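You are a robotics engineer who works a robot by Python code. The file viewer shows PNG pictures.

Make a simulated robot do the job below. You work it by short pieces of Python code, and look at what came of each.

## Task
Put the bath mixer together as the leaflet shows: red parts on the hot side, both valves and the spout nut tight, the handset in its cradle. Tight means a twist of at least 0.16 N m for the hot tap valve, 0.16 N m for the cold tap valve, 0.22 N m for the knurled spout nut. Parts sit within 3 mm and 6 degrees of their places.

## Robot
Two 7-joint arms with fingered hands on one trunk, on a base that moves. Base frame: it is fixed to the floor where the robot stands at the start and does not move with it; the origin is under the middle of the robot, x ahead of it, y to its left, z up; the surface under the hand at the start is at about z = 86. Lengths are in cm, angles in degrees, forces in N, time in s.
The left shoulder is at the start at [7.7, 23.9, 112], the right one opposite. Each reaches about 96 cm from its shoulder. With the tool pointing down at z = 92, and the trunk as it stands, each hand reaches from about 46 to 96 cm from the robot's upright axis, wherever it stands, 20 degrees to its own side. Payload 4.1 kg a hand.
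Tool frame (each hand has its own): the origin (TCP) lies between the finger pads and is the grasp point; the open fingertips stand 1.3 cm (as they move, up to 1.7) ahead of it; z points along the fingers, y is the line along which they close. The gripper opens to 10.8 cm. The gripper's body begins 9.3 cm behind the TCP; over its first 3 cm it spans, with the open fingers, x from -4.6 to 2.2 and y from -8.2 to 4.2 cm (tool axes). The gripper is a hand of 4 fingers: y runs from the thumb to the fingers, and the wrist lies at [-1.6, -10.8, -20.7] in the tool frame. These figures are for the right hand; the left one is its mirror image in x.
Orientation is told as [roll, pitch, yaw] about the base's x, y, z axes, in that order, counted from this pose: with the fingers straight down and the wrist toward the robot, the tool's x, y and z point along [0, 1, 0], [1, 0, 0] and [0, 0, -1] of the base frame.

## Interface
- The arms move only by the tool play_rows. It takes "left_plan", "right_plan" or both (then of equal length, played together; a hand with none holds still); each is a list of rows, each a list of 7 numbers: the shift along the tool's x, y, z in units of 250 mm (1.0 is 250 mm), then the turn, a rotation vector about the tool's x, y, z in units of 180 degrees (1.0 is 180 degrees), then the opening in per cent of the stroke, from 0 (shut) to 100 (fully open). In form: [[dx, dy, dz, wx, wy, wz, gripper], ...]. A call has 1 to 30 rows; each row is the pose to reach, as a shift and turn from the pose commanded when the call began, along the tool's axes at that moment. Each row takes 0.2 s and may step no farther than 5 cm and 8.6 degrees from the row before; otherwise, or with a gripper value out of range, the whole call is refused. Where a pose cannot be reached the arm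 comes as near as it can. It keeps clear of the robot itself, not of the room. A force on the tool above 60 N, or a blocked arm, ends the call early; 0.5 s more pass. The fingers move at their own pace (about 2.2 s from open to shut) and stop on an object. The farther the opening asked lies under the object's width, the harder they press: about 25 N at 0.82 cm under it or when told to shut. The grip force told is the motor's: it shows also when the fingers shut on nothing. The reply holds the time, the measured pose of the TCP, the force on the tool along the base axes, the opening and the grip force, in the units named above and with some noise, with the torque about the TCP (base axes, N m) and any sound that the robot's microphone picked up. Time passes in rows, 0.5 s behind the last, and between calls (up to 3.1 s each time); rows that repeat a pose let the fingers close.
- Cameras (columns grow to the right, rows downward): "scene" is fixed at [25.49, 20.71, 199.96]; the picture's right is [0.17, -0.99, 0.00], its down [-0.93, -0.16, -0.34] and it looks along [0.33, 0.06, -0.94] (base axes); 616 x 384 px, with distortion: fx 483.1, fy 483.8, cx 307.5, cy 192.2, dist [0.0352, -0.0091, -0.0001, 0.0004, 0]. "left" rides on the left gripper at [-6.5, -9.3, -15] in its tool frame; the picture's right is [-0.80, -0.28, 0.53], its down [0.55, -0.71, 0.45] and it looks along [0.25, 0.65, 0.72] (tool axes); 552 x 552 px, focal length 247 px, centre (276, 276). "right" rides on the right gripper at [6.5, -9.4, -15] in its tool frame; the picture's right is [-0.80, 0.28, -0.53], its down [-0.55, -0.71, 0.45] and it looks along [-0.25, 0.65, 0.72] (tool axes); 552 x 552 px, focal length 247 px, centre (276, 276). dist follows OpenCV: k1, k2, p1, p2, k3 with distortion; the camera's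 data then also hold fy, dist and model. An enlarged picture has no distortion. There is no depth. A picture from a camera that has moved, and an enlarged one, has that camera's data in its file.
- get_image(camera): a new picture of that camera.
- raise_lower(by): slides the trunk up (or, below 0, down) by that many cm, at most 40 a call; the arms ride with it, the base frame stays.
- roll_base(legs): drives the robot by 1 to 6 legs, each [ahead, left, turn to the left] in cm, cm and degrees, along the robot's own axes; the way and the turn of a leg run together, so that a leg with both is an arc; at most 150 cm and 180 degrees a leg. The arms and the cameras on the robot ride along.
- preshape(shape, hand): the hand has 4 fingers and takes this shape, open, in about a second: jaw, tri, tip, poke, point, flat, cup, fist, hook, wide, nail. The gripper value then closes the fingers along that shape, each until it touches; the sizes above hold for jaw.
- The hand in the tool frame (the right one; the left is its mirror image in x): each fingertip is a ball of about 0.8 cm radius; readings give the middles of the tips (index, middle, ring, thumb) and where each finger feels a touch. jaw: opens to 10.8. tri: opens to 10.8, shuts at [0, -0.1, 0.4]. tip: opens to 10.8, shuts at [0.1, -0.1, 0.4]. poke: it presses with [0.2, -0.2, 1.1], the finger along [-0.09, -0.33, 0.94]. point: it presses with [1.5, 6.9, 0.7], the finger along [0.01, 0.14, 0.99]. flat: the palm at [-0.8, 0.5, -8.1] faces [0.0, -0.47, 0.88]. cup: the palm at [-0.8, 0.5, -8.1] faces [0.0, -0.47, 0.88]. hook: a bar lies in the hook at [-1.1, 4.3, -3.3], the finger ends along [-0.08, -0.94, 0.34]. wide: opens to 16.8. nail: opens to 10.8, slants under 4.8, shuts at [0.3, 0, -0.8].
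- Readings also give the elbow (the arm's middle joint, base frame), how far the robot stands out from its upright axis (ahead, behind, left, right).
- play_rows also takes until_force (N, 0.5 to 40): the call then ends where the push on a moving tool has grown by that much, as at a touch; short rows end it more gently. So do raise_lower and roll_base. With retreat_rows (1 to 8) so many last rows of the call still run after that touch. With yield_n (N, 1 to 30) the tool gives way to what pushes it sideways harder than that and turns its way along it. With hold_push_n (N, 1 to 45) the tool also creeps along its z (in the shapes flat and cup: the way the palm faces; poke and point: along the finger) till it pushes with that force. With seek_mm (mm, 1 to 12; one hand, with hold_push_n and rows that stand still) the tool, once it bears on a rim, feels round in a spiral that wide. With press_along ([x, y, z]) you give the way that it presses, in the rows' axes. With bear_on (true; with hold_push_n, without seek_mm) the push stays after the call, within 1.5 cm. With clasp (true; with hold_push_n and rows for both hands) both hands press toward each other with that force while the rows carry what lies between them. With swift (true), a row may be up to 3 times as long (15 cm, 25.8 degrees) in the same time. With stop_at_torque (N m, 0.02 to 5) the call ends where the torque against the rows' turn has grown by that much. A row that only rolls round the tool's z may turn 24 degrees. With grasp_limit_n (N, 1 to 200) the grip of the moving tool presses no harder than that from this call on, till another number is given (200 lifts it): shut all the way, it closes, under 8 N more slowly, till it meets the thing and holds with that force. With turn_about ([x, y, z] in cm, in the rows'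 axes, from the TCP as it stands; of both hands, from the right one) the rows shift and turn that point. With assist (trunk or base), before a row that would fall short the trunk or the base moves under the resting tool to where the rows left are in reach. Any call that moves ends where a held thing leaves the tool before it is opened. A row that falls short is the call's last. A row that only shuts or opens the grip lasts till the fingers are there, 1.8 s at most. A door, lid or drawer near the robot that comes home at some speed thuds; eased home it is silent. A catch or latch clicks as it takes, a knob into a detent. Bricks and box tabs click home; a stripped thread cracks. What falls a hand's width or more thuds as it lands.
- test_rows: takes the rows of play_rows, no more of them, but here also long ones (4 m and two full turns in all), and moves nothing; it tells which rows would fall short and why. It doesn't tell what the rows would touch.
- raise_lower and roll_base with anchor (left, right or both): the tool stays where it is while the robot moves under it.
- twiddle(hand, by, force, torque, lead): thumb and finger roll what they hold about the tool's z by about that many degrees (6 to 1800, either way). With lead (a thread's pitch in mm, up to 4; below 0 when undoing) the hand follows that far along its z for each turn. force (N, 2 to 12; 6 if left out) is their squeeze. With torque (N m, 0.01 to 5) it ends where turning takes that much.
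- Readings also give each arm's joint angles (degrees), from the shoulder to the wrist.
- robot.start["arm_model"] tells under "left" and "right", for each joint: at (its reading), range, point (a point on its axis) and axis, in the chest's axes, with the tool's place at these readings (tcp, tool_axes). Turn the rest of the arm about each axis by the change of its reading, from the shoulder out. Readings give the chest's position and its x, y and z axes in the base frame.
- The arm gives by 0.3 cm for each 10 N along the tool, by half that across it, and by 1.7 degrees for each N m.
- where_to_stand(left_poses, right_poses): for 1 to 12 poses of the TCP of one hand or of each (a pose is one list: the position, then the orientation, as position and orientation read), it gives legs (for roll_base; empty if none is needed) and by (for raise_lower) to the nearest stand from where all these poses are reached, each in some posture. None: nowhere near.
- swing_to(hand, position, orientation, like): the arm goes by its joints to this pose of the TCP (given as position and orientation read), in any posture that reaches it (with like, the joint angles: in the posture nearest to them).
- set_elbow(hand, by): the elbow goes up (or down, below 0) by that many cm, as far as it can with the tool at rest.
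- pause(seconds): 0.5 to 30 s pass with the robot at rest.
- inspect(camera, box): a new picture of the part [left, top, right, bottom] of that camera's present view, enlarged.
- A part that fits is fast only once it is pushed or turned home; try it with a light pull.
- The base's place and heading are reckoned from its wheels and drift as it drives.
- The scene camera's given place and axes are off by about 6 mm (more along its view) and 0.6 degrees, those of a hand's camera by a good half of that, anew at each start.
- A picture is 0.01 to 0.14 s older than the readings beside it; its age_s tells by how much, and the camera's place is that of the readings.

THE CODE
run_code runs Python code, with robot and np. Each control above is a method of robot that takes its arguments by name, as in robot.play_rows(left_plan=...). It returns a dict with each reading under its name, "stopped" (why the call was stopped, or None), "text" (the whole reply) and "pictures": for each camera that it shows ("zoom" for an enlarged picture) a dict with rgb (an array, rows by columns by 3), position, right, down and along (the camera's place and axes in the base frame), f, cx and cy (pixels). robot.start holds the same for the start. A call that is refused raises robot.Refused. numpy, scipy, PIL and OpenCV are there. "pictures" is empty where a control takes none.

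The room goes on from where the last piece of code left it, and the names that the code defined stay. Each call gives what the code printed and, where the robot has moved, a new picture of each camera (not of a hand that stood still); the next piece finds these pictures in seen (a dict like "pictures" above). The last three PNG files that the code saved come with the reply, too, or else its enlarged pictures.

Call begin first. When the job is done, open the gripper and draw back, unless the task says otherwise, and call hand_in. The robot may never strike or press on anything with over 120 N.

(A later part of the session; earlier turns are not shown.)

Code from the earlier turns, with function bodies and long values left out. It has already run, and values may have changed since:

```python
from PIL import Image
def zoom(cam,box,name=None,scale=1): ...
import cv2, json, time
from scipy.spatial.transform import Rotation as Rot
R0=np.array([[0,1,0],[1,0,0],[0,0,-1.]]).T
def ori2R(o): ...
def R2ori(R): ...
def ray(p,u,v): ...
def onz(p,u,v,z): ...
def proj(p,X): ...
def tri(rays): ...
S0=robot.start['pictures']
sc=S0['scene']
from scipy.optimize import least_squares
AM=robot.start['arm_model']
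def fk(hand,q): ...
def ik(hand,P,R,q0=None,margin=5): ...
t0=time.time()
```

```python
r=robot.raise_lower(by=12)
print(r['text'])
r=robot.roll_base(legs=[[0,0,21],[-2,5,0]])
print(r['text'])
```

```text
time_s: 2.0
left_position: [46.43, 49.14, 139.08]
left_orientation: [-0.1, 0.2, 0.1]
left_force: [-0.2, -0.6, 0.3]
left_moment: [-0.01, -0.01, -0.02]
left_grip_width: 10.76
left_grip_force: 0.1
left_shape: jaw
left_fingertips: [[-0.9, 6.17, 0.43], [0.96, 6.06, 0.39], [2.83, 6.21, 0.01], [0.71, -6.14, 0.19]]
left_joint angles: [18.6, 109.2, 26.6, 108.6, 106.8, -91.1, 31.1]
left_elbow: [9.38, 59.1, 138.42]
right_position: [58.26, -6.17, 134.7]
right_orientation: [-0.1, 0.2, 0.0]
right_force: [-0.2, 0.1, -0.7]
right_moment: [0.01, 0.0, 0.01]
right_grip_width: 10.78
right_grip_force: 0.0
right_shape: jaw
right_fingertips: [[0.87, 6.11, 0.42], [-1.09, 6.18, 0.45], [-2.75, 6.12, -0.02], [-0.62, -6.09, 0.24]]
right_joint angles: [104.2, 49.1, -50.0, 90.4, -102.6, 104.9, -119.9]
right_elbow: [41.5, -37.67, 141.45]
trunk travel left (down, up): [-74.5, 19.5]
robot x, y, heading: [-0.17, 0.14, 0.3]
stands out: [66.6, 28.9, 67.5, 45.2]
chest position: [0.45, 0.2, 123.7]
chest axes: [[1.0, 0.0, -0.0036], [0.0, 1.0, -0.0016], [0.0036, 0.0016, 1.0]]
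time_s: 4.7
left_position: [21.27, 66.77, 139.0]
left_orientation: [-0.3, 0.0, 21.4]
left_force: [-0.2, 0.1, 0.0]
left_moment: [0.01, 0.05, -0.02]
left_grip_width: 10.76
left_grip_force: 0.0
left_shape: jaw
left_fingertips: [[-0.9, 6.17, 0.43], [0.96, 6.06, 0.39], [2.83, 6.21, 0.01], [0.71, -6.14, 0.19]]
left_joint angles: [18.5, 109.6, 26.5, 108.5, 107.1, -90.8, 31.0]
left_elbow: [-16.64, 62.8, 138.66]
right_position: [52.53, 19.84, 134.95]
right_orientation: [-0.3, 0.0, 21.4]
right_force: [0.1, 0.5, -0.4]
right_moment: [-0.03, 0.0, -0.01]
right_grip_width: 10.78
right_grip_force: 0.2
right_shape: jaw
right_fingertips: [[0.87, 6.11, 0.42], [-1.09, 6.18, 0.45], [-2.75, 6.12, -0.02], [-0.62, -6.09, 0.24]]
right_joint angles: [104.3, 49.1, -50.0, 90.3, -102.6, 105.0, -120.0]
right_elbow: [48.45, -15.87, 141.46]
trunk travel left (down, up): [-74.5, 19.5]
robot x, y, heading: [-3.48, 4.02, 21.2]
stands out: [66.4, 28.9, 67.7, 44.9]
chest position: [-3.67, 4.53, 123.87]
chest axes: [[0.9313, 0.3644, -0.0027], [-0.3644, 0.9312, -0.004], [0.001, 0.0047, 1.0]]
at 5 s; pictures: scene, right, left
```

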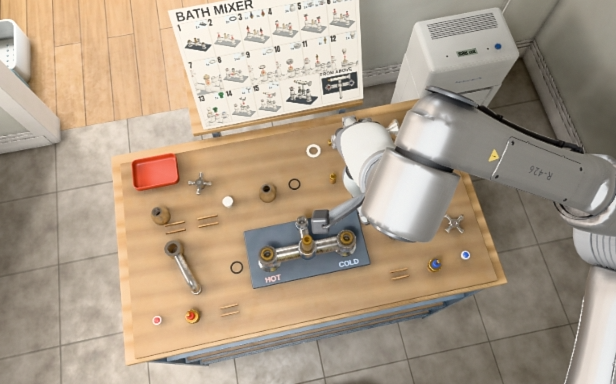

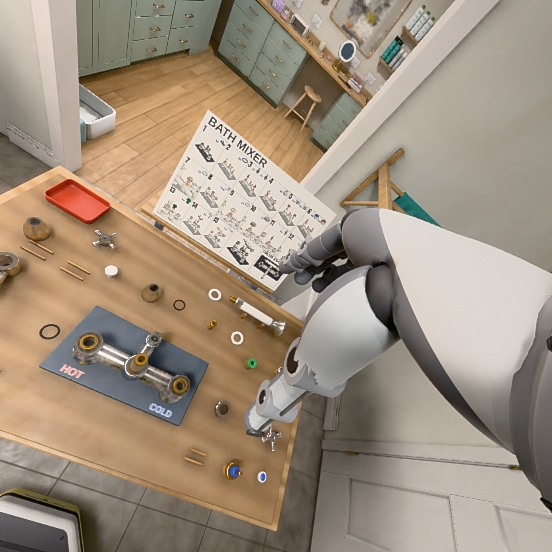

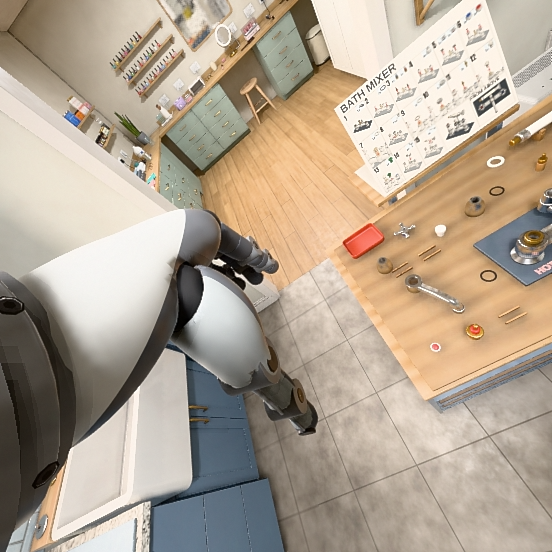

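```python
TH=21.2
RW=Rot.from_euler('z',TH,degrees=True).as_matrix(); OW=np.array([51.3,25.2,0.])
def toW(p): return RW.T@(np.array(p,float)-OW)
def toB(p): return RW@np.array(p,float)+OW
def picW(p):
    q=dict(p); q['position']=toW(p['position'])
    for k in ('right','down','along'): q[k]=RW.T@np.array(p[k])
    return q
ST={}
GR={'left':100.,'right':100.}
LOG=[]
def upd(r):
    ST.update({k:v for k,v in r.items() if k not in('pictures',)}); LOG.append({k:v for k,v in r.items() if k!='pictures'}); return r
upd(r)
def pose(h): return toW(ST[h+'_position']), RW.T@ori2R(ST[h+'_orientation'])
def force(h): return RW.T@np.array(ST[h+'_force'])
def moment(h): return RW.T@np.array(ST[h+'_moment'])
def Y(yaw=0,pitch=0,roll=0): return ori2R([roll,pitch,yaw])
KNOWN=('position','orientation','force','moment','grip_width','grip_force','shape','fingertips','joint angles','elbow')
def extra(r):
    out=[]
    for ln in r['text'].split('\n'):
        k=ln.split(':')[0]
        if k in ('time_s','trunk travel left (down, up)','robot x, y, heading','stands out','chest position','chest axes'): continue
        if any(k==h+'_'+n for h in('left','right') for n in KNOWN): continue
        out.append(ln)
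    return ' | '.join(out)
def show(h,r=None,tag=''):
    P,R=pose(h)
    print(tag,h,'P',P,'ori',R2ori(R).round(1),'F',force(h).round(1),'M',moment(h),'w',ST[h+'_grip_width'],'gf',ST[h+'_grip_force'],'t',ST['time_s'], ('>> '+extra(r)) if r is not None and extra(r) else '')
def rows_to(P0,Rr0,P,R,g,step=4.0,astep=7.5,n=None):
    d=Rr0.T@(np.array(P,float)-P0); w=Rot.from_matrix(Rr0.T@R).as_rotvec()
    if n is None: n=max(1,int(np.ceil(max(np.linalg.norm(d)/step,np.degrees(np.linalg.norm(w))/astep))))
    return [list(d*(i+1)/n/25)+list(w*(i+1)/n/np.pi)+[g] for i in range(n)]
def play(h,rows,**kw):
    rows=[[float(x) for x in r] for r in rows]
    r=upd(robot.play_rows(**{h+'_plan':rows},**kw)); GR[h]=rows[-1][6]; return r
def test(h,P,R):
    P0,Rr0=pose(h)
    r=robot.test_rows(**{h+'_plan':[[float(x) for x in q] for q in rows_to(P0,Rr0,P,R,GR[h],step=8,astep=15)]})
    return r['text']
def goto(h,P=None,R=None,g=None,step=4.0,astep=7.5,hold=0,quiet=False,**kw):
    P0,Rr0=pose(h)
    P=P0 if P is None else np.array(P,float); R=Rr0 if R is None else R
    g=GR[h] if g is None else g
    while True:
        P0,Rr0=pose(h)
        rows=rows_to(P0,Rr0,P,R,g,step,astep)
        if len(rows)+hold<=30:
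            r=play(h,rows+[rows[-1]]*hold,**kw); break
        r=play(h,rows[:26],**kw)
        if r['stopped'] or 'short' in r['text']: break
    if not quiet or r['stopped'] or 'short' in r['text']: show(h,r)
    return r
def wait(s=0.5): return upd(robot.pause(seconds=s))
def shape(h,s):
    r=upd(robot.preshape(shape=s,hand=h)); GR[h]=100.; return r
print(pose('left'),pose('right'))
r=shape('right','nail'); print(r['text'])
r=shape('left','tip'); print(r['left_fingertips'],r['left_grip_width'])
A=[]
for i in range(6):
    r=wait(); A.append(r['right_position']+r['right_orientation']+r['right_force']+r['right_moment'])
print(np.array(A))
```

```text
(array([-12.96,  49.62, 139.  ]), array([[-0.  ,  1.  ,  0.  ],
       [ 1.  ,  0.  , -0.01],
       [-0.01, -0.  , -1.  ]])) (array([ -0.79,  -5.44, 134.95]), array([[-0.  ,  1.  ,  0.  ],
       [ 1.  ,  0.  , -0.01],
       [-0.01, -0.  , -1.  ]]))
time_s: 5.6
left_position: [21.51, 66.52, 138.93]
left_orientation: [-0.1, 0.0, 21.3]
left_force: [-0.3, -0.1, -0.7]
left_moment: [0.0, -0.05, 0.0]
left_grip_width: 10.76
left_grip_force: 0.1
left_shape: jaw
left_fingertips: [[-0.9, 6.17, 0.43], [0.96, 6.06, 0.39], [2.83, 6.21, 0.01], [0.71, -6.14, 0.19]]
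left_joint angles: [18.5, 109.6, 26.5, 108.5, 107.0, -90.9, 30.9]
left_elbow: [-16.56, 62.61, 138.65]
right_position: [52.92, 19.32, 134.83]
right_orientation: [0.0, 0.1, 21.3]
right_force: [0.1, -0.3, 0.6]
right_moment: [0.0, 0.0, -0.04]
right_grip_width: 10.0
right_grip_force: 0.1
right_shape: nail
right_fingertips: [[0.08, 6.08, 0.27], [-0.98, -0.38, -4.93], [-2.67, -0.8, -5.41], [-0.62, -6.09, 0.24]]
right_joint angles: [104.3, 49.0, -50.0, 90.2, -102.6, 105.0, -120.0]
right_elbow: [48.45, -15.87, 141.46]
trunk travel left (down, up): [-74.5, 19.5]
robot x, y, heading: [-3.45, 3.98, 21.1]
stands out: [65.4, 28.9, 67.3, 45.3]
chest position: [-3.45, 4.26, 123.77]
chest axes: [[0.9315, 0.3638, -0.0032], [-0.3638, 0.9315, -0.0008], [0.0027, 0.0019, 1.0]]
[[-0.17, 6.13, 0.28], [0.98, -0.38, -4.9], [2.76, -0.76, -5.42], [0.71, -6.14, 0.19]] 10.11
[[ 52.78  19.53 134.84   0.     0.1   21.3    0.4   -0.9   -0.7    0.01   0.04   0.02]
 [ 52.78  19.52 134.84   0.     0.1   21.3   -0.8   -0.2   -0.3   -0.01   0.01  -0.01]
 [ 52.78  19.52 134.84   0.     0.1   21.3   -0.2    0.3   -0.2   -0.03  -0.05  -0.01]
 [ 52.78  19.52 134.84   0.     0.1   21.3    0.     0.6    0.5    0.01  -0.02  -0.05]
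 [ 52.78  19.52 134.84   0.     0.1   21.3   -0.1    0.     0.6    0.02   0.01   0.03]
 [ 52.78  19.53 134.84   0.     0.1   21.3    0.5   -0.1   -0.7    0.     0.01  -0.02]]
at 10 s; pictures: scene, right, left
```

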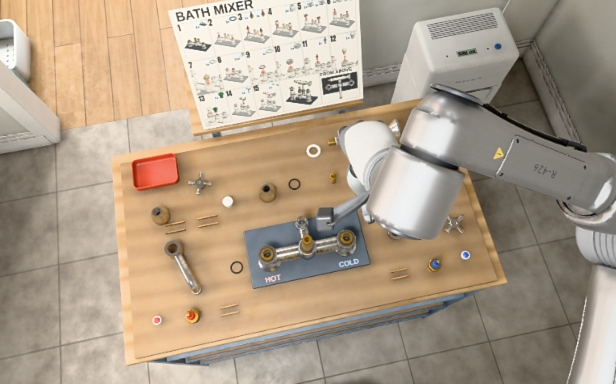

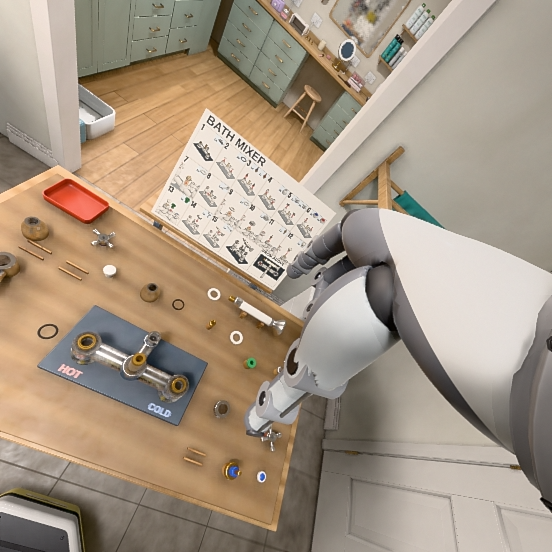

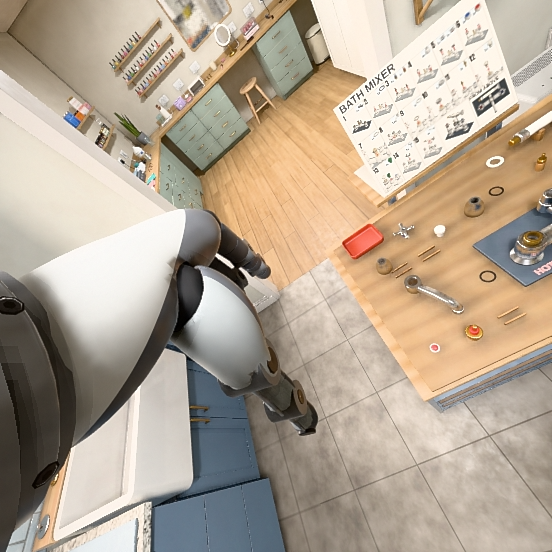

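```python
def both(lrows,rrows,**kw):
    r=upd(robot.play_rows(left_plan=lrows,right_plan=rrows,**kw)); GR['left']=lrows[-1][6]; GR['right']=rrows[-1][6]; return r
TIPS={}
for g in [70,55,45,40,35,30,25,20,15,10,5,0]:
    r=both([[0,0,0,0,0,0,g]]*2,[[0,0,0,0,0,0,g]]*2)
    L=np.array(r['left_fingertips']);Rr=np.array(r['right_fingertips'])
    print(g,'tip(L) w',r['left_grip_width'],L[0],L[3],'| nail(R) w',r['right_grip_width'],Rr[0],Rr[3], r['right_grip_force'])
    if g==35:
        zoom('right',[195,235,355,395],'a.png',1.5); zoom('left',[195,235,355,395],'b.png',1.5)
zoom('right',[215,265,335,385],'c.png',1.5)
print(r['text'])
```

```text
70 tip(L) w 7.85 [-0.04  4.46  0.53] [ 0.51 -4.63  0.37] | nail(R) w 7.66 [-0.01  4.5   0.38] [-0.47 -4.53  0.36] 0.0
55 tip(L) w 6.11 [-0.02  3.7   0.39] [ 0.37 -3.73  0.3 ] | nail(R) w 5.84 [-0.05  3.68 -0.16] [-0.23 -3.75 -0.31] 0.1
45 tip(L) w 4.98 [-0.02  3.21  0.35] [ 0.39 -3.14  0.33] | nail(R) w 4.85 [-0.01  3.14 -0.73] [-0.22 -3.27 -0.86] 0.1
40 tip(L) w 4.3 [0.05 2.88 0.37] [ 0.14 -2.96  0.34] | nail(R) w 4.17 [ 0.13  2.93 -0.71] [-0.06 -3.06 -0.77] 0.1
35 tip(L) w 3.61 [-0.03  2.61  0.33] [ 0.28 -2.71  0.27] | nail(R) w 3.86 [ 0.12  2.75 -0.75] [-0.08 -2.71 -0.95] 0.1
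30 tip(L) w 3.12 [0.01 2.38 0.45] [ 0.2  -2.39  0.31] | nail(R) w 3.33 [ 0.06  2.36 -0.81] [ 0.04 -2.49 -0.84] 0.2
25 tip(L) w 2.86 [0.03 1.99 0.42] [ 0.01 -2.07  0.27] | nail(R) w 2.78 [ 0.11  2.16 -0.76] [-0.09 -2.1  -0.94] 0.0
20 tip(L) w 2.03 [0.01 1.85 0.4 ] [ 0.11 -1.88  0.34] | nail(R) w 2.16 [ 0.2   1.79 -0.83] [-0.03 -1.95 -0.9 ] 0.1
15 tip(L) w 1.5 [0.04 1.52 0.42] [-0.01 -1.73  0.27] | nail(R) w 1.59 [ 0.19  1.75 -0.71] [ 0.09 -1.57 -0.88] 0.1
10 tip(L) w 0.9 [-0.12  1.13  0.41] [ 0.03 -1.4   0.42] | nail(R) w 1.12 [ 0.18  1.35 -0.67] [ 0.05 -1.45 -0.88] 0.0
5 tip(L) w 0.54 [-0.12  1.03  0.54] [-0.07 -1.1   0.3 ] | nail(R) w 0.62 [ 0.29  1.07 -0.64] [ 0.23 -1.1  -0.92] 0.1
0 tip(L) w 0.0 [-0.23  0.44  0.4 ] [-0.14 -0.48  0.25] | nail(R) w 0.02 [ 0.42  0.36 -0.79] [ 0.33 -0.51 -0.94] 25.4
time_s: 27.3
left_position: [21.36, 66.4, 139.07]
left_orientation: [-0.2, 0.0, 21.3]
left_force: [-0.1, -0.1, -0.5]
left_mean force: [0.12, 0.01, 0.09]
left_moment: [0.05, -0.02, 0.0]
left_grip_width: 0.0
left_grip_force: 25.0
left_shape: tip
left_fingertips: [[-0.23, 0.44, 0.4], [0.99, -0.45, -5.62], [2.69, -0.78, -6.47], [-0.14, -0.48, 0.25]]
left_joint angles: [18.9, 109.0, 26.9, 108.6, 106.8, -91.7, 31.1]
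left_elbow: [-16.48, 62.82, 138.59]
right_position: [52.66, 19.38, 135.02]
right_orientation: [0.0, 0.1, 21.3]
right_force: [0.7, 0.8, 0.2]
right_mean force: [0.04, -0.03, 0.26]
right_moment: [-0.03, -0.01, 0.01]
right_grip_width: 0.02
right_grip_force: 25.4
right_shape: nail
right_fingertips: [[0.42, 0.36, -0.79], [-0.94, -0.37, -5.6], [-2.7, -0.8, -6.42], [0.33, -0.51, -0.94]]
right_joint angles: [104.4, 49.2, -49.9, 90.4, -102.4, 105.1, -119.9]
right_elbow: [48.31, -15.89, 141.78]
left joints allow a turn about the tool's z of: [90.0, -110.0]
right joints allow a turn about the tool's z of: [110.0, -50.0]
trunk travel left (down, up): [-74.5, 19.5]
robot x, y, heading: [-3.45, 3.98, 21.1]
stands out: [63.1, 28.9, 67.5, 45.3]
chest position: [-3.53, 4.24, 123.85]
chest axes: [[0.9315, 0.3638, -0.0033], [-0.3638, 0.9315, -0.0015], [0.0025, 0.0026, 1.0]]
at 27 s; pictures: scene, right, left, a.png, b.png, c.png
```

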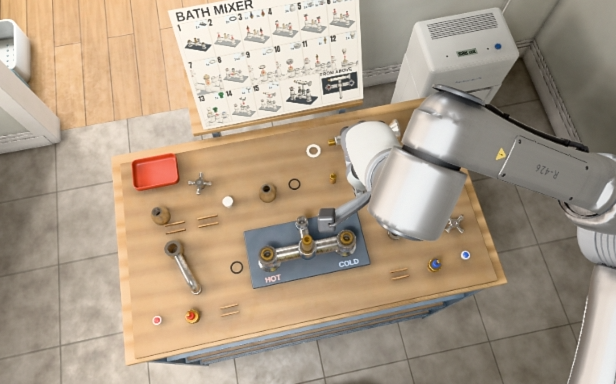

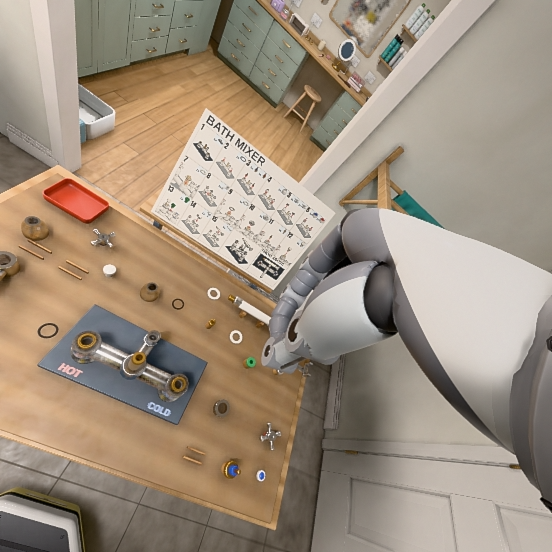

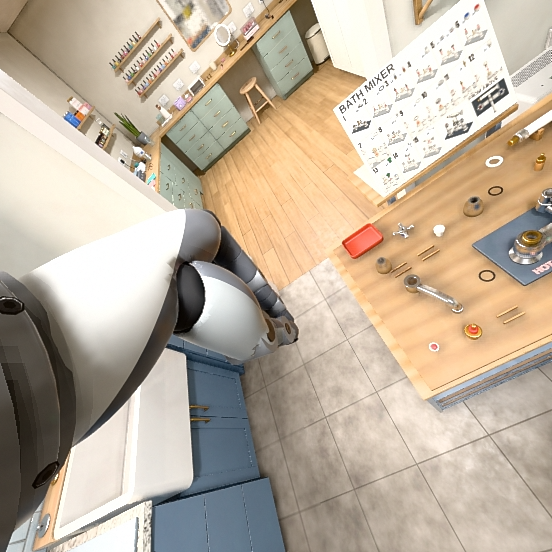

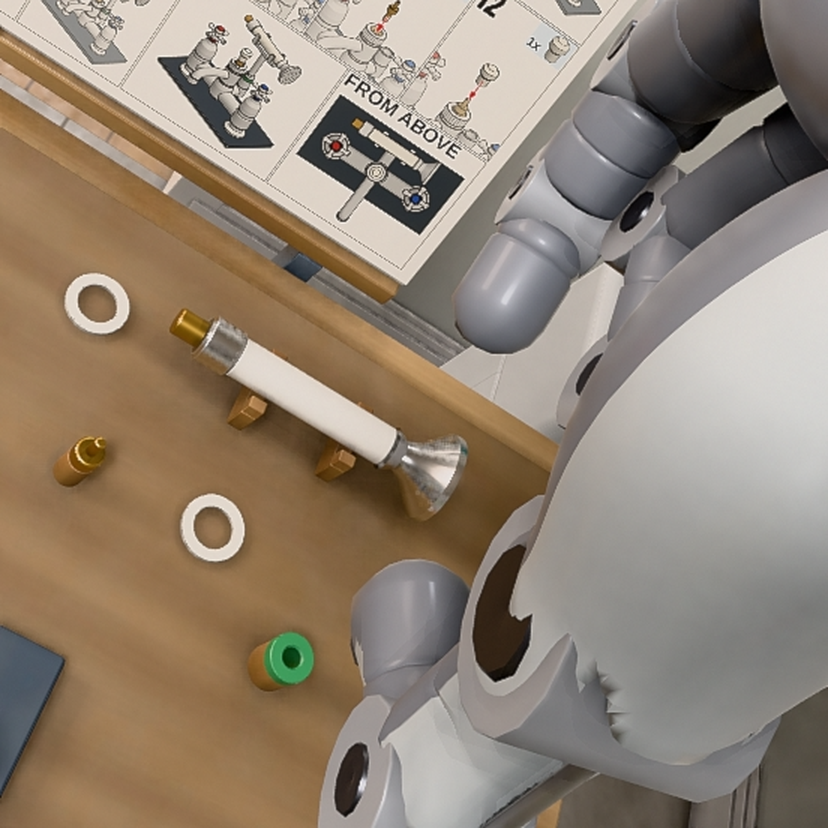

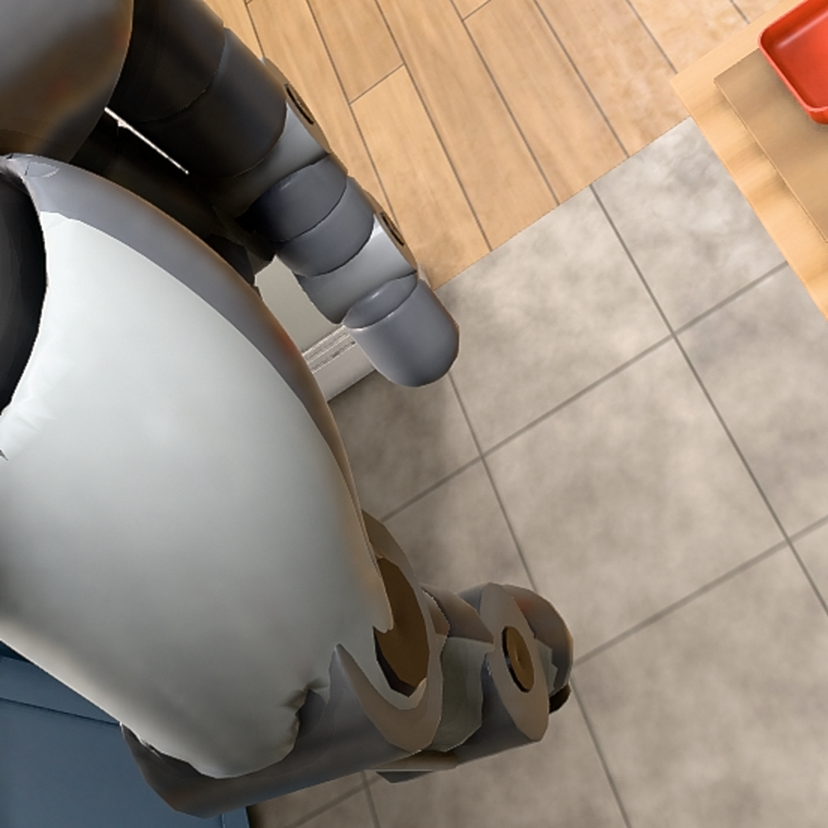

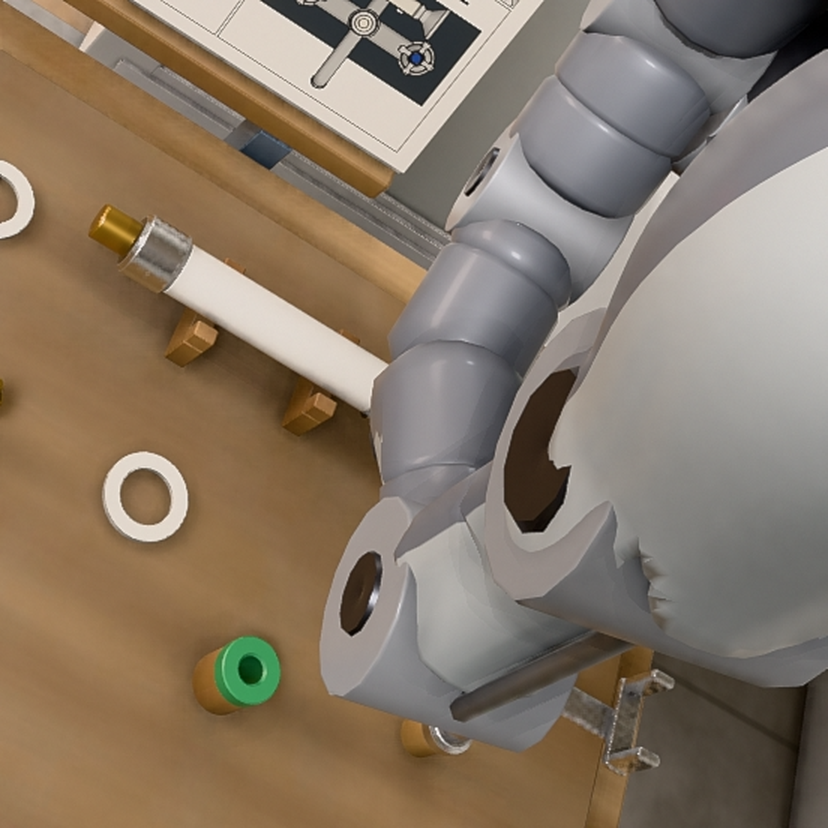

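```python
r=both([[0,0,0,0,0,0,60]],[[0,0,0,0,0,0,60]])
print(test('right',[0,-20,112],Y(20)))
print(test('left',[0,33,112],Y(-10)))
goto('right',[0,-20,112],Y(20))
goto('left',[0,33,112],Y(-10))
print(ST['left_joint angles'],ST['right_joint angles'],toW(ST['left_elbow']),toW(ST['right_elbow']),toW(ST['chest position']))
```

```text
every row is in reach
right fingertips at the last pose, as now bent (base frame): [[61.6, 9.2, 111.8], [58.9, 5.5, 117.0], [59.8, 4.0, 117.9], [55.8, 3.6, 112.0]]
every row is in reach
left fingertips at the last pose, as now bent (base frame): [[43.3, 56.9, 111.6], [38.8, 57.0, 117.1], [38.1, 58.6, 118.0], [35.4, 55.7, 111.7]]
 right P [  0.05 -20.08 112.04] ori [-0.3  0.1 20. ] F [-0.3  1.2  0. ] M [0.   0.   0.04] w 6.39 gf 0.0 t 31.1 >> right joints allow a turn about the tool's z of: [340.0, -20.0]
 left P [  0.05  33.07 111.85] ori [  0.2   0.3 -10.1] F [-0.1 -1.   0.1] M [ 0.    0.01 -0.02] w 6.68 gf 0.0 t 34.0 >> left joints allow a turn about the tool's z of: [10.0, -70.0]
[-39.4, 137.2, 30.0, 123.7, 75.2, -28.4, 63.9] [71.0, 72.2, -51.4, 110.6, -103.5, 70.9, -143.5] [-38.43  50.6  147.25] [-26.66 -53.84 128.52] [-58.73   0.13 123.85]
at 34 s; pictures: scene, right, left
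```

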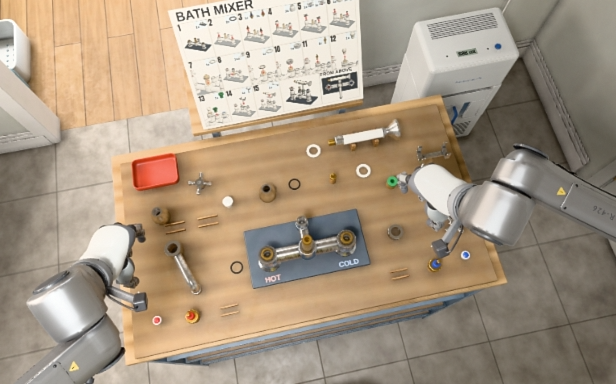

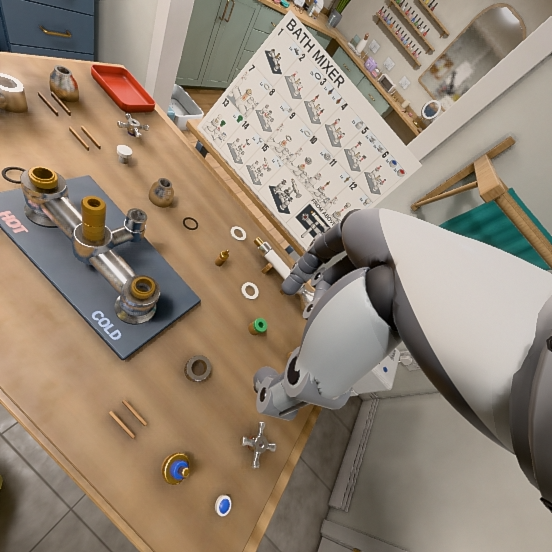

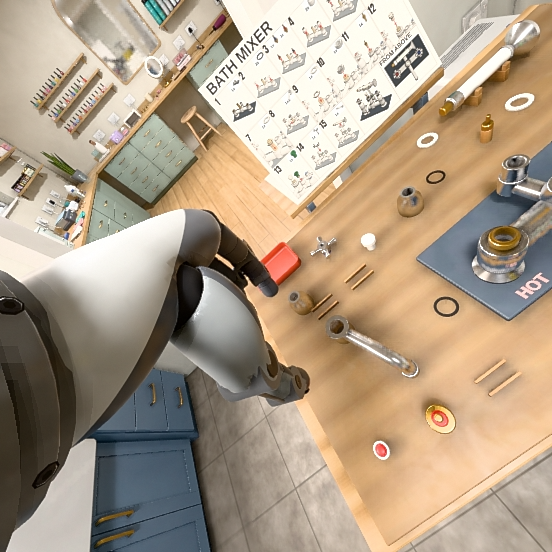

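```python
import itertools
from scipy import ndimage as ndi
from PIL import ImageDraw
qr=np.array(ST['right_joint angles']); pr,Rr,_=fk('right',qr)
best=[]
for s in itertools.product([1,-1],repeat=7):
    p,Rl,pts=fk('left',qr*np.array(s)); best.append((np.linalg.norm(p-pr*[1,-1,1])+10*np.linalg.norm(Rl[:,2]-Rr[:,2]*[1,-1,1])+10*np.linalg.norm(Rl[:,1]-Rr[:,1]*[1,-1,1]),s))
print(sorted(best)[:2])
MIR=np.array(sorted(best)[0][1])
# camera corrections (tool frame): rotvec (rad), translation (cm)
CAL={'left':np.zeros(6),'right':np.zeros(6),'scene':np.zeros(6)}
def corr(p,c):
    q=dict(p); Rc=np.array([p['right0'],p['down0'],p['along0']]).T
    R2=Rc@Rot.from_rotvec(c[:3]).as_matrix()
    q['right'],q['down'],q['along']=R2.T; q['position']=p['position0']+Rc@c[3:]
    return q
def prep(p,cam):
    q=picW(p); q['cam']=cam
    Rc=np.array([q['right'],q['down'],q['along']]).T
    U,_,Vt=np.linalg.svd(Rc); Rc=U@Vt
    q['right0'],q['down0'],q['along0']=Rc.T; q['position0']=q['position']
    if cam!='scene': q['tool']=pose(cam)
    return corr(q,CAL[cam])
def snap(cam):
    r=robot.get_image(camera=cam); return prep(r['pictures'][cam],cam)
def zat(cam,X,half=46,full=None):
    full=full or snap(cam)
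    u,v=proj(full,X); H,Wd=full['rgb'].shape[:2]
    hx=half*(1.6 if cam=='scene' else 1)
    if not(-5<u<Wd+5 and -5<v<H+5) or (np.array(X)-full['position'])@full['along']<0: return None
    u=np.clip(u,hx,Wd-hx); v=np.clip(v,half,H-half)
    r=robot.inspect(camera=cam,box=[int(round(u-hx)),int(round(v-half)),int(round(u-hx))+int(2*hx),int(round(v-half))+int(2*half)])
    return prep(r['pictures']['zoom'],cam)
def ortho(p,C,half=3.0,res=0.02):
    n=int(2*half/res); g=(np.arange(n)-(n-1)/2)*res
    A,L=np.meshgrid(-g,-g,indexing='ij')
    X=np.stack([C[0]+A,C[1]+L,np.full_like(A,C[2])],-1)
    uv=proj(p,X).astype(np.float32)
    im=cv2.remap(p['rgb'],uv[...,0],uv[...,1],cv2.INTER_CUBIC)
    return im,X
def findring(p,C,kind,half=3.2):
    im,X=ortho(p,C,half)
    f=im.astype(float)
    if kind=='black':
        v=f.max(-1); bg=np.median(v); lo=np.percentile(v,3); m=(v<(bg+lo)/2)&(v>0)
    else:
        v=f[...,2]/(f[...,0]+1); bg=np.median(v); hi=np.percentile(v,95); m=v>(bg+hi)/2
    lab,n=ndi.label(m); best=None
    for i in range(1,n+1):
        mi=lab==i; a=mi.sum()
        if a<1500: continue
        fm=ndi.binary_fill_holes(mi); A=fm.sum()
        if A<a*1.25: continue
        ys,xs=np.nonzero(fm)
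        if min(ys.min(),xs.min())==0 or max(ys.max(),xs.max())==m.shape[0]-1: continue
        c=X[fm].mean(0); ro=np.sqrt(A/np.pi)*0.02; ri=np.sqrt((A-a)/np.pi)*0.02
        circ=(np.linalg.norm(X[fm]-c,axis=1)<ro).mean()
        if circ>0.94 and 1.2<ro<2.3: best=(c,ro,ri)
    return best,im
scW=prep(S0['scene'],'scene')
FE={'ring1':(onz(scW,237,267,86.1),'black'),'ring2':(onz(scW,294,184,86.1),'black'),'w1':(onz(scW,314,151,86.1),'white'),'w2':(onz(scW,363,171,86.1),'white')}
OBS=[]
def observe(cam,save=None):
    full=snap(cam); ims=[]
    for n,(C,kind) in FE.items():
        z=zat(cam,C,half=32 if cam=='scene' else 46,full=full)
        if z is None: continue
        b,im=findring(z,C,kind); ims.append(im)
        if b is None: print('  ',n,'none'); continue
        uv=proj(z,b[0]); zz={k:v for k,v in z.items() if k!='rgb'}
        OBS.append((cam,n,zz,uv)); print('  ',cam,n,b[0],round(b[1],3),round(b[2],3))
    if save and ims: Image.fromarray(np.hstack(ims)).save(save)
    return full
observe('scene','a.png');observe('left','b.png');observe('right','c.png')
```

```text
[(np.float64(0.3499579490658451), (1, 1, 1, 1, 1, 1, 1)), (np.float64(21.363659518806532), (1, 1, 1, 1, 1, 1, -1))]
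   scene ring1 [-0.87 17.18 86.1 ] 1.531 1.097
   scene ring2 [17.04 -0.23 86.1 ] 1.526 1.094
   scene w1 [25.07 -6.81 86.1 ] 1.838 1.114
   scene w2 [ 17.1 -18.1  86.1] 1.841 1.118
   ring1 none
   ring2 none
   w1 none
   w2 none
   ring1 none
   ring2 none
   w1 none
   w2 none
at 34 s; pictures: a.png, b.png, c.png
```

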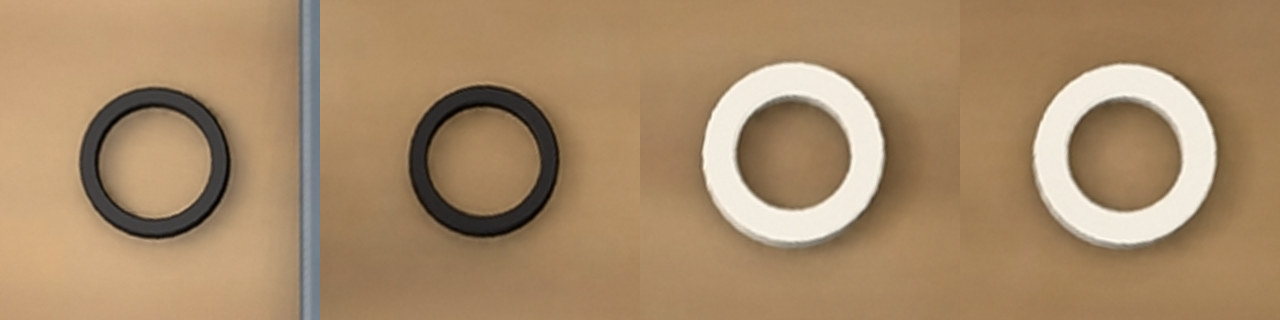

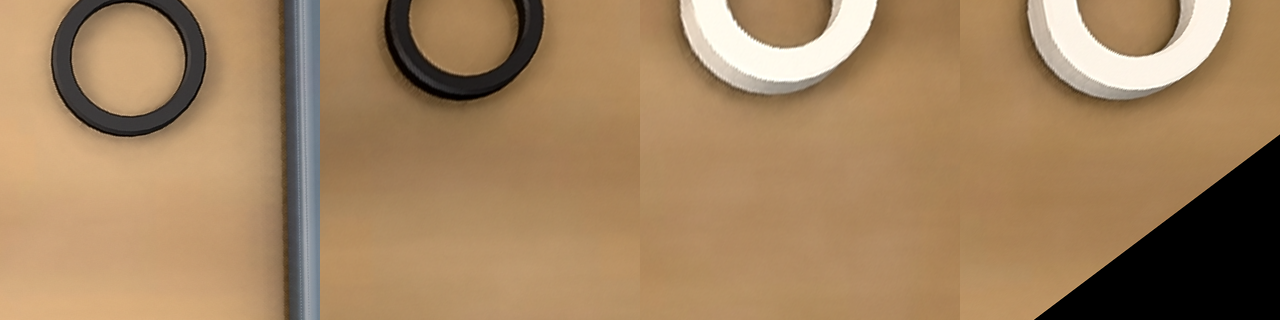

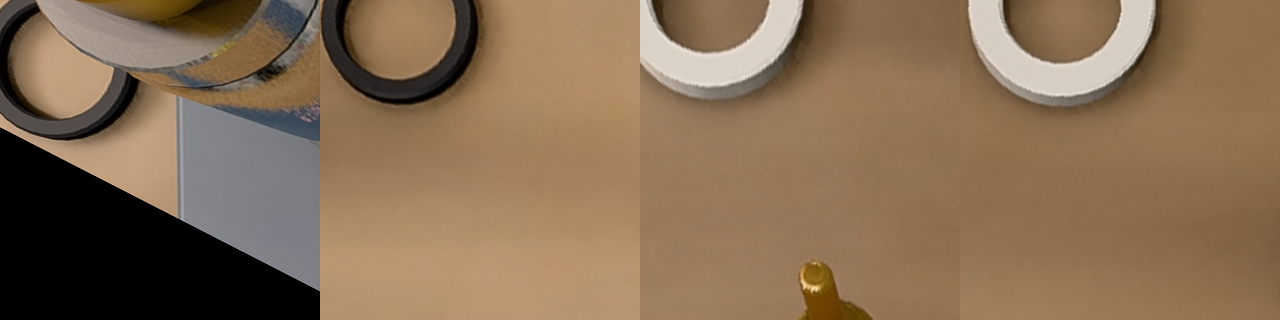

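```python
FE={n:(C+np.array([1.5,0.6,0.6]),k) for n,(C,k) in FE.items()}
def observe(cam,save=None,half=4.5,verbose=True):
    full=snap(cam); ims=[]
    for n,(C,kind) in FE.items():
        z=zat(cam,C,half=32 if cam=='scene' else 46,full=full)
        if z is None: continue
        b,im=findring(z,C,kind,half); ims.append(im)
        if b is None:
            if verbose: print('  ',n,'none')
            continue
        uv=proj(z,b[0]); zz={k:v for k,v in z.items() if k!='rgb'}
        OBS.append((cam,n,zz,uv))
        if verbose: print('  ',cam,n,b[0],round(b[1],3),round(b[2],3))
    if save and ims: Image.fromarray(np.hstack(ims)).save(save)
    return full
observe('left','b.png');observe('right','c.png')
for P,R in [([14,-18,106],Y(0)),([22,-16,104],Y(40)),([16,-8,108],Y(65)),([12,-14,118],Y(15,15,0))]:
    t=test('right',P,R); print(t.split('\n')[0])
    if 'every row' in t:
        goto('right',P,R,hold=2); observe('right')
```

```text
left ring1 [ 1.04 17.87 86.7 ] 1.53 1.117
   left ring2 [19.38  0.6  86.7 ] 1.592 1.063
   left w1 [27.72 -6.03 86.7 ] 1.95 1.055
   left w2 [ 19.75 -17.52  86.7 ] 1.957 1.049
   ring1 none
   right ring2 [19.32  1.14 86.7 ] 1.596 1.045
   right w1 [27.62 -5.33 86.7 ] 1.906 1.099
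   right w2 [ 19.62 -16.83  86.7 ] 1.893 1.117
every row is in reach
 right P [ 14.01 -17.99 105.88] ori [ 0.2 -0.1 -0. ] F [ 0.4  0.3 -0.2] M [ 0.01  0.04 -0.03] w 6.39 gf 0.0 t 35.6 >> left_mean force: [0.22, 0.02, -0.18] | right_mean force: [0.77, 0.15, 0.09] | right joints allow a turn about the tool's z of: [120.0, -20.0]
   right ring2 [19.07  1.02 86.7 ] 1.579 1.09
   right w1 [27.35 -5.53 86.7 ] 1.893 1.133
   right w2 [ 19.26 -17.1   86.7 ] 1.881 1.143
right hand would fall short: row 2, 3 (row 2: joint 7 at its end (1 is at the shoulder); short by 0.4 cm and 2.0 degrees; another posture of the arm reaches the last pose; with assist the robot looks for a place from which the rows are in reach)
right hand would fall short: row 3, 4, 5 (row 3: joint 7 at its end (1 is at the shoulder); short by 1.1 cm and 7.0 degrees; another posture of the arm reaches the last pose; with assist the robot looks for a place from which the rows are in reach)
every row is in reach
 right P [ 12.1  -13.78 118.13] ori [-0.  15.1 15.1] F [-0.4  0.3 -0.6] M [ 0.03 -0.02 -0.06] w 6.39 gf 0.0 t 37.2 >> left_mean force: [0.17, -0.13, 0.05] | right_mean force: [0.16, 0.0, -0.29] | right joints allow a turn about the tool's z of: [100.0, -10.0]
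   right ring2 [19.28  1.12 86.7 ] 1.566 1.084
   right w1 [27.53 -5.38 86.7 ] 1.869 1.139
   right w2 [ 19.52 -16.92  86.7 ] 1.862 1.145
at 37 s; pictures: scene, right, b.png, c.png
```

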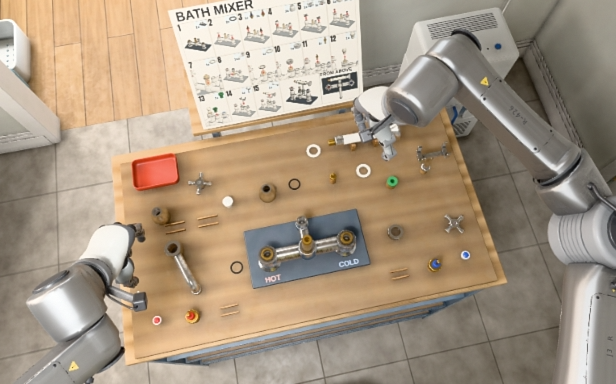

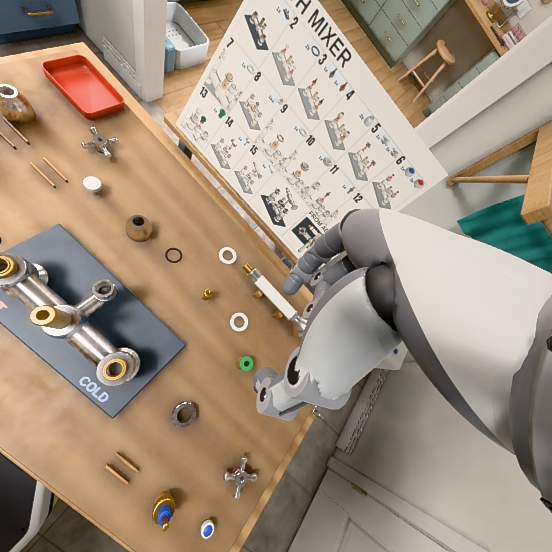

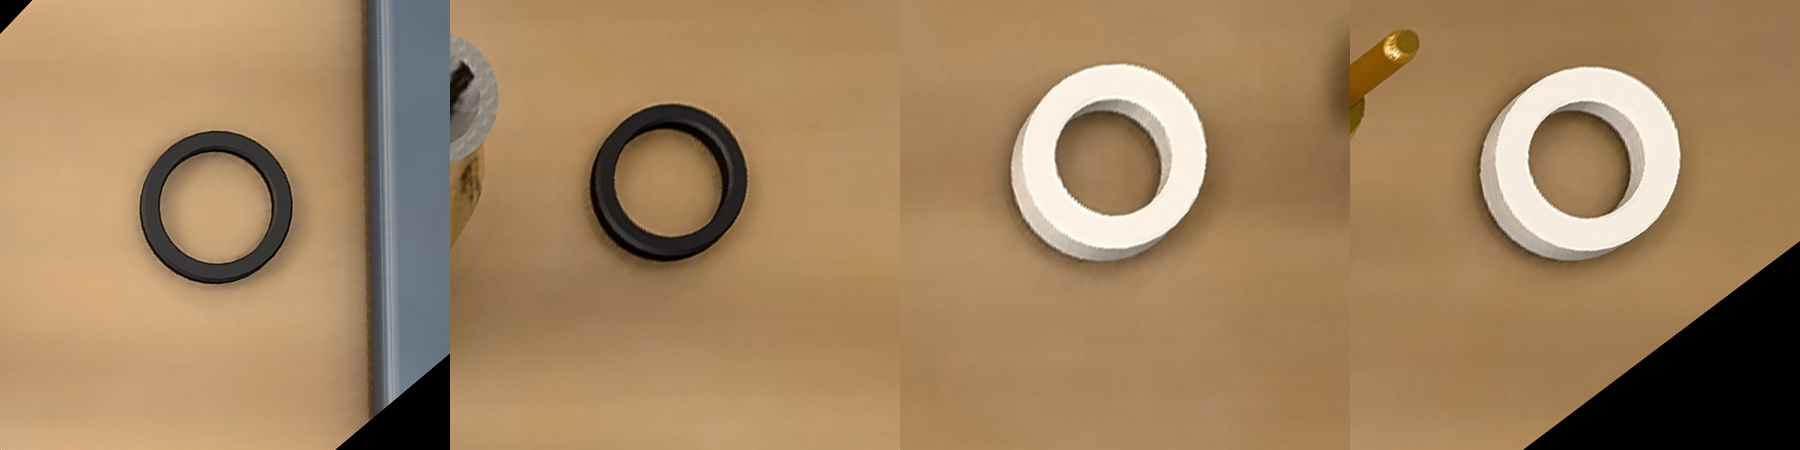

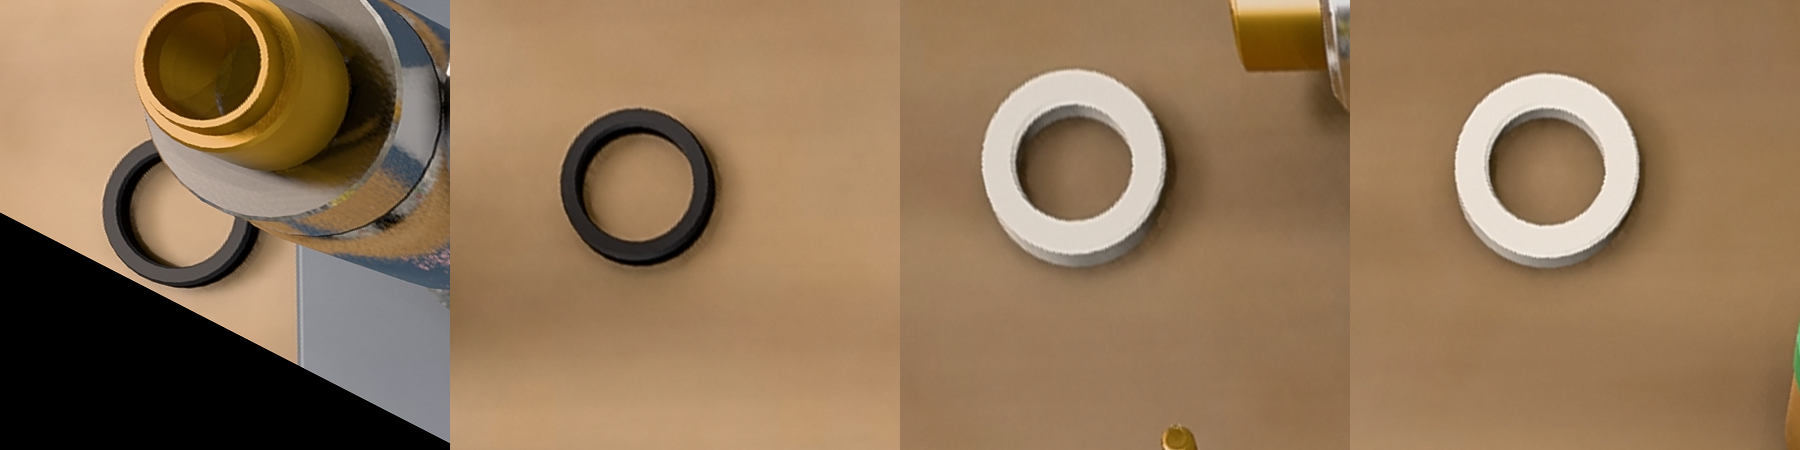

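```python
def swing(h,P,R,like=None):
    kw={} if like is None else {'like':[float(x) for x in like]}
    r=upd(robot.swing_to(hand=h,position=[float(x) for x in toB(P)],orientation=[float(x) for x in R2ori(RW@R)],**kw)); show(h,r); print('   q',ST[h+'_joint angles'],'elbow',toW(ST[h+'_elbow'])); return r
goto('right',[0,-30,122],Y(20))
print(ST['right_joint angles'])
q=np.array(ST['right_joint angles']); q[4]+=180; q[5]*=-1; q[6]+=180
try:
    swing('right',[0,-30,122],Y(20),like=q)
except robot.Refused as e: print('refused',e)
goto('left',[0,30,122],Y(-20))
print(ST['left_joint angles'])
try:
    swing('left',[0,30,122],Y(-20),like=q)
except robot.Refused as e: print('refused',e)
```

```text
right P [  0.01 -30.1  121.92] ori [ 0.1  0.2 19.9] F [-0.  -0.1 -0.3] M [-0.02  0.03 -0.04] w 6.39 gf 0.0 t 39.0 >> right joints allow a turn about the tool's z of: [350.0, 0.0]
[70.0, 83.3, -42.1, 101.1, -88.0, 75.2, -162.7]
 right P [ -0.05 -30.08 121.94] ori [ 0.1 -0.1 19.9] F [-1.1  0.3 -0.2] M [ 0.02  0.   -0.02] w 6.39 gf 0.1 t 44.1 
   q [57.5, 76.3, -24.3, 123.9, 82.5, -85.7, 38.7] elbow [-30.97 -56.61 125.84]
 left P [ -0.12  30.05 122.  ] ori [ -0.1   0.  -19.7] F [-0.3  0.  -0.2] M [ 0.02  0.   -0.03] w 6.68 gf 0.0 t 45.7 >> left joints allow a turn about the tool's z of: [80.0, -80.0]
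[-32.2, 135.9, 41.7, 117.9, 106.0, -38.8, 34.1]
 left P [ -0.02  29.96 121.86] ori [ -0.1   0.  -20.1] F [-0.4  0.1  0.5] M [-0.02  0.04 -0.01] w 6.68 gf 0.0 t 49.1 
   q [60.8, 78.9, -29.9, 124.2, 83.4, -81.9, 39.4] elbow [-31.68  57.12 127.97]
at 49 s; pictures: scene, right, left
```

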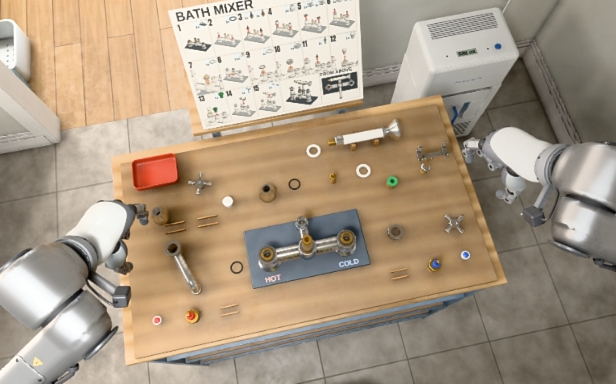

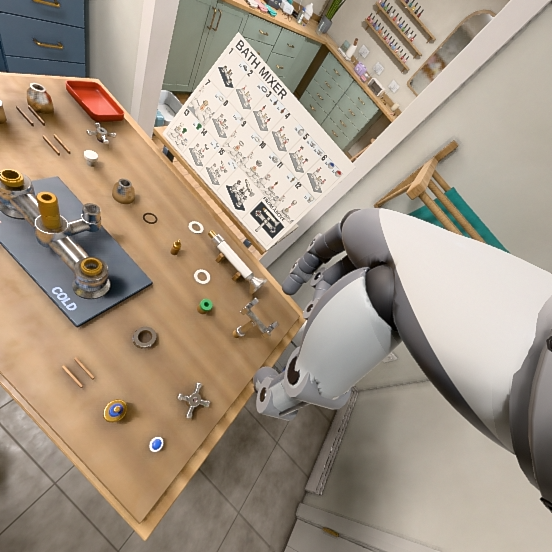

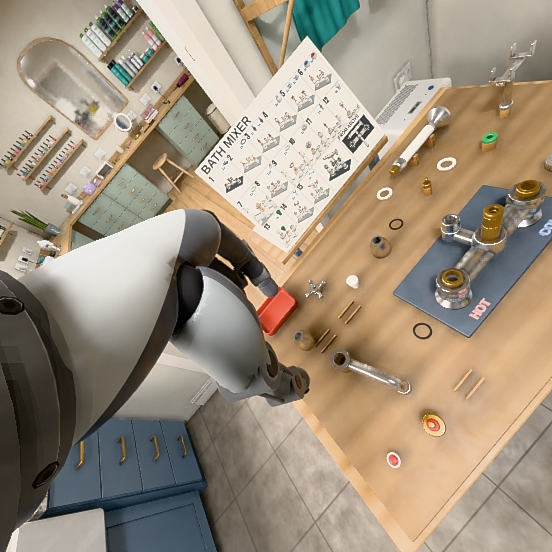

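```python
FE={'ring1':(np.array([1.0,18.1,86.7]),'black'),'ring2':(np.array([19.2,0.9,86.7]),'black'),'w1':(np.array([27.5,-5.7,86.7]),'white'),'w2':(np.array([19.5,-17.2,86.7]),'white')}
VIEWS=[]
def tour(h,poses):
    for P,R in poses:
        t=test(h,P,R)
        if 'every row' not in t: print('skip',P,t.split('\n')[0][:110]); continue
        goto(h,P,R,hold=2,quiet=True); show(h)
        n=len(OBS); VIEWS.append(observe(h,half=3.5,verbose=False)); print('   ',[o[1] for o in OBS[n:]])
VIEWS.append(observe('left',half=3.5,verbose=False));VIEWS.append(observe('right',half=3.5,verbose=False))
goto('left',[-5,42,122],Y(-10),quiet=True)
tour('right',[([22,-18,108],Y(45)),([24,-6,108],Y(80)),([20,-4,108],Y(20)),([10,2,110],Y(30,-15,0)),([6,6,110],Y(55)),([14,-12,112],Y(-20,10,-10)),([12,-12,122],Y(30,20,10)),([0,-34,120],Y(20))])
```

```text
right P [ 21.75 -17.9  108.16] ori [-0.3  0.2 44.8] F [ 0.2 -0.2  0.4] M [ 0.    0.   -0.04] w 6.39 gf 0.0 t 53.0 
    ['ring2', 'w1', 'w2']
skip [24, -6, 108] right hand would fall short: row 3 (row 3: the arm is stretched; short by 1.3 cm and 4.0 degrees; no clear pos
 right P [ 20.1   -4.23 107.83] ori [ 0.4 -0.1 20.3] F [-0.1 -0.7 -0.3] M [0.01 0.03 0.  ] w 6.39 gf 0.1 t 54.4 
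    ['ring2', 'w1', 'w2']
 right P [  9.94   2.12 110.12] ori [ -0.  -14.6  29.8] F [-0.2  0.4  0.4] M [ 0.02 -0.02  0.03] w 6.39 gf 0.1 t 55.9 
    ['ring2', 'w2']
 right P [  6.27   6.03 110.  ] ori [-0.6 -0.4 55.1] F [ 0.6 -0.3  0.4] M [ 0.01 -0.   -0.01] w 6.39 gf 0.0 t 57.4 
    ['ring1', 'w1', 'w2']
 right P [ 13.76 -11.84 111.91] ori [-10.3  10.3 -20. ] F [ 0.6  0.3 -0.4] M [0.01 0.01 0.02] w 6.39 gf 0.0 t 60.2 
    ['ring2', 'w1', 'w2']
 right P [ 12.02 -12.25 121.82] ori [10.2 19.7 29.7] F [-0.2  1.1 -1.4] M [-0.03  0.01  0.03] w 6.39 gf 0.0 t 62.9 
    ['ring1', 'ring2', 'w1', 'w2']
 right P [  0.22 -33.96 120.26] ori [-0.1  0.  20.1] F [-0.7 -0.1 -0.2] M [ 0.02 -0.02  0.01] w 6.39 gf 0.1 t 65.5 
    ['ring2', 'w1', 'w2']
at 65 s; pictures: scene, right, left, 148_zoom.png, 149_zoom.png, 150_zoom.png
```

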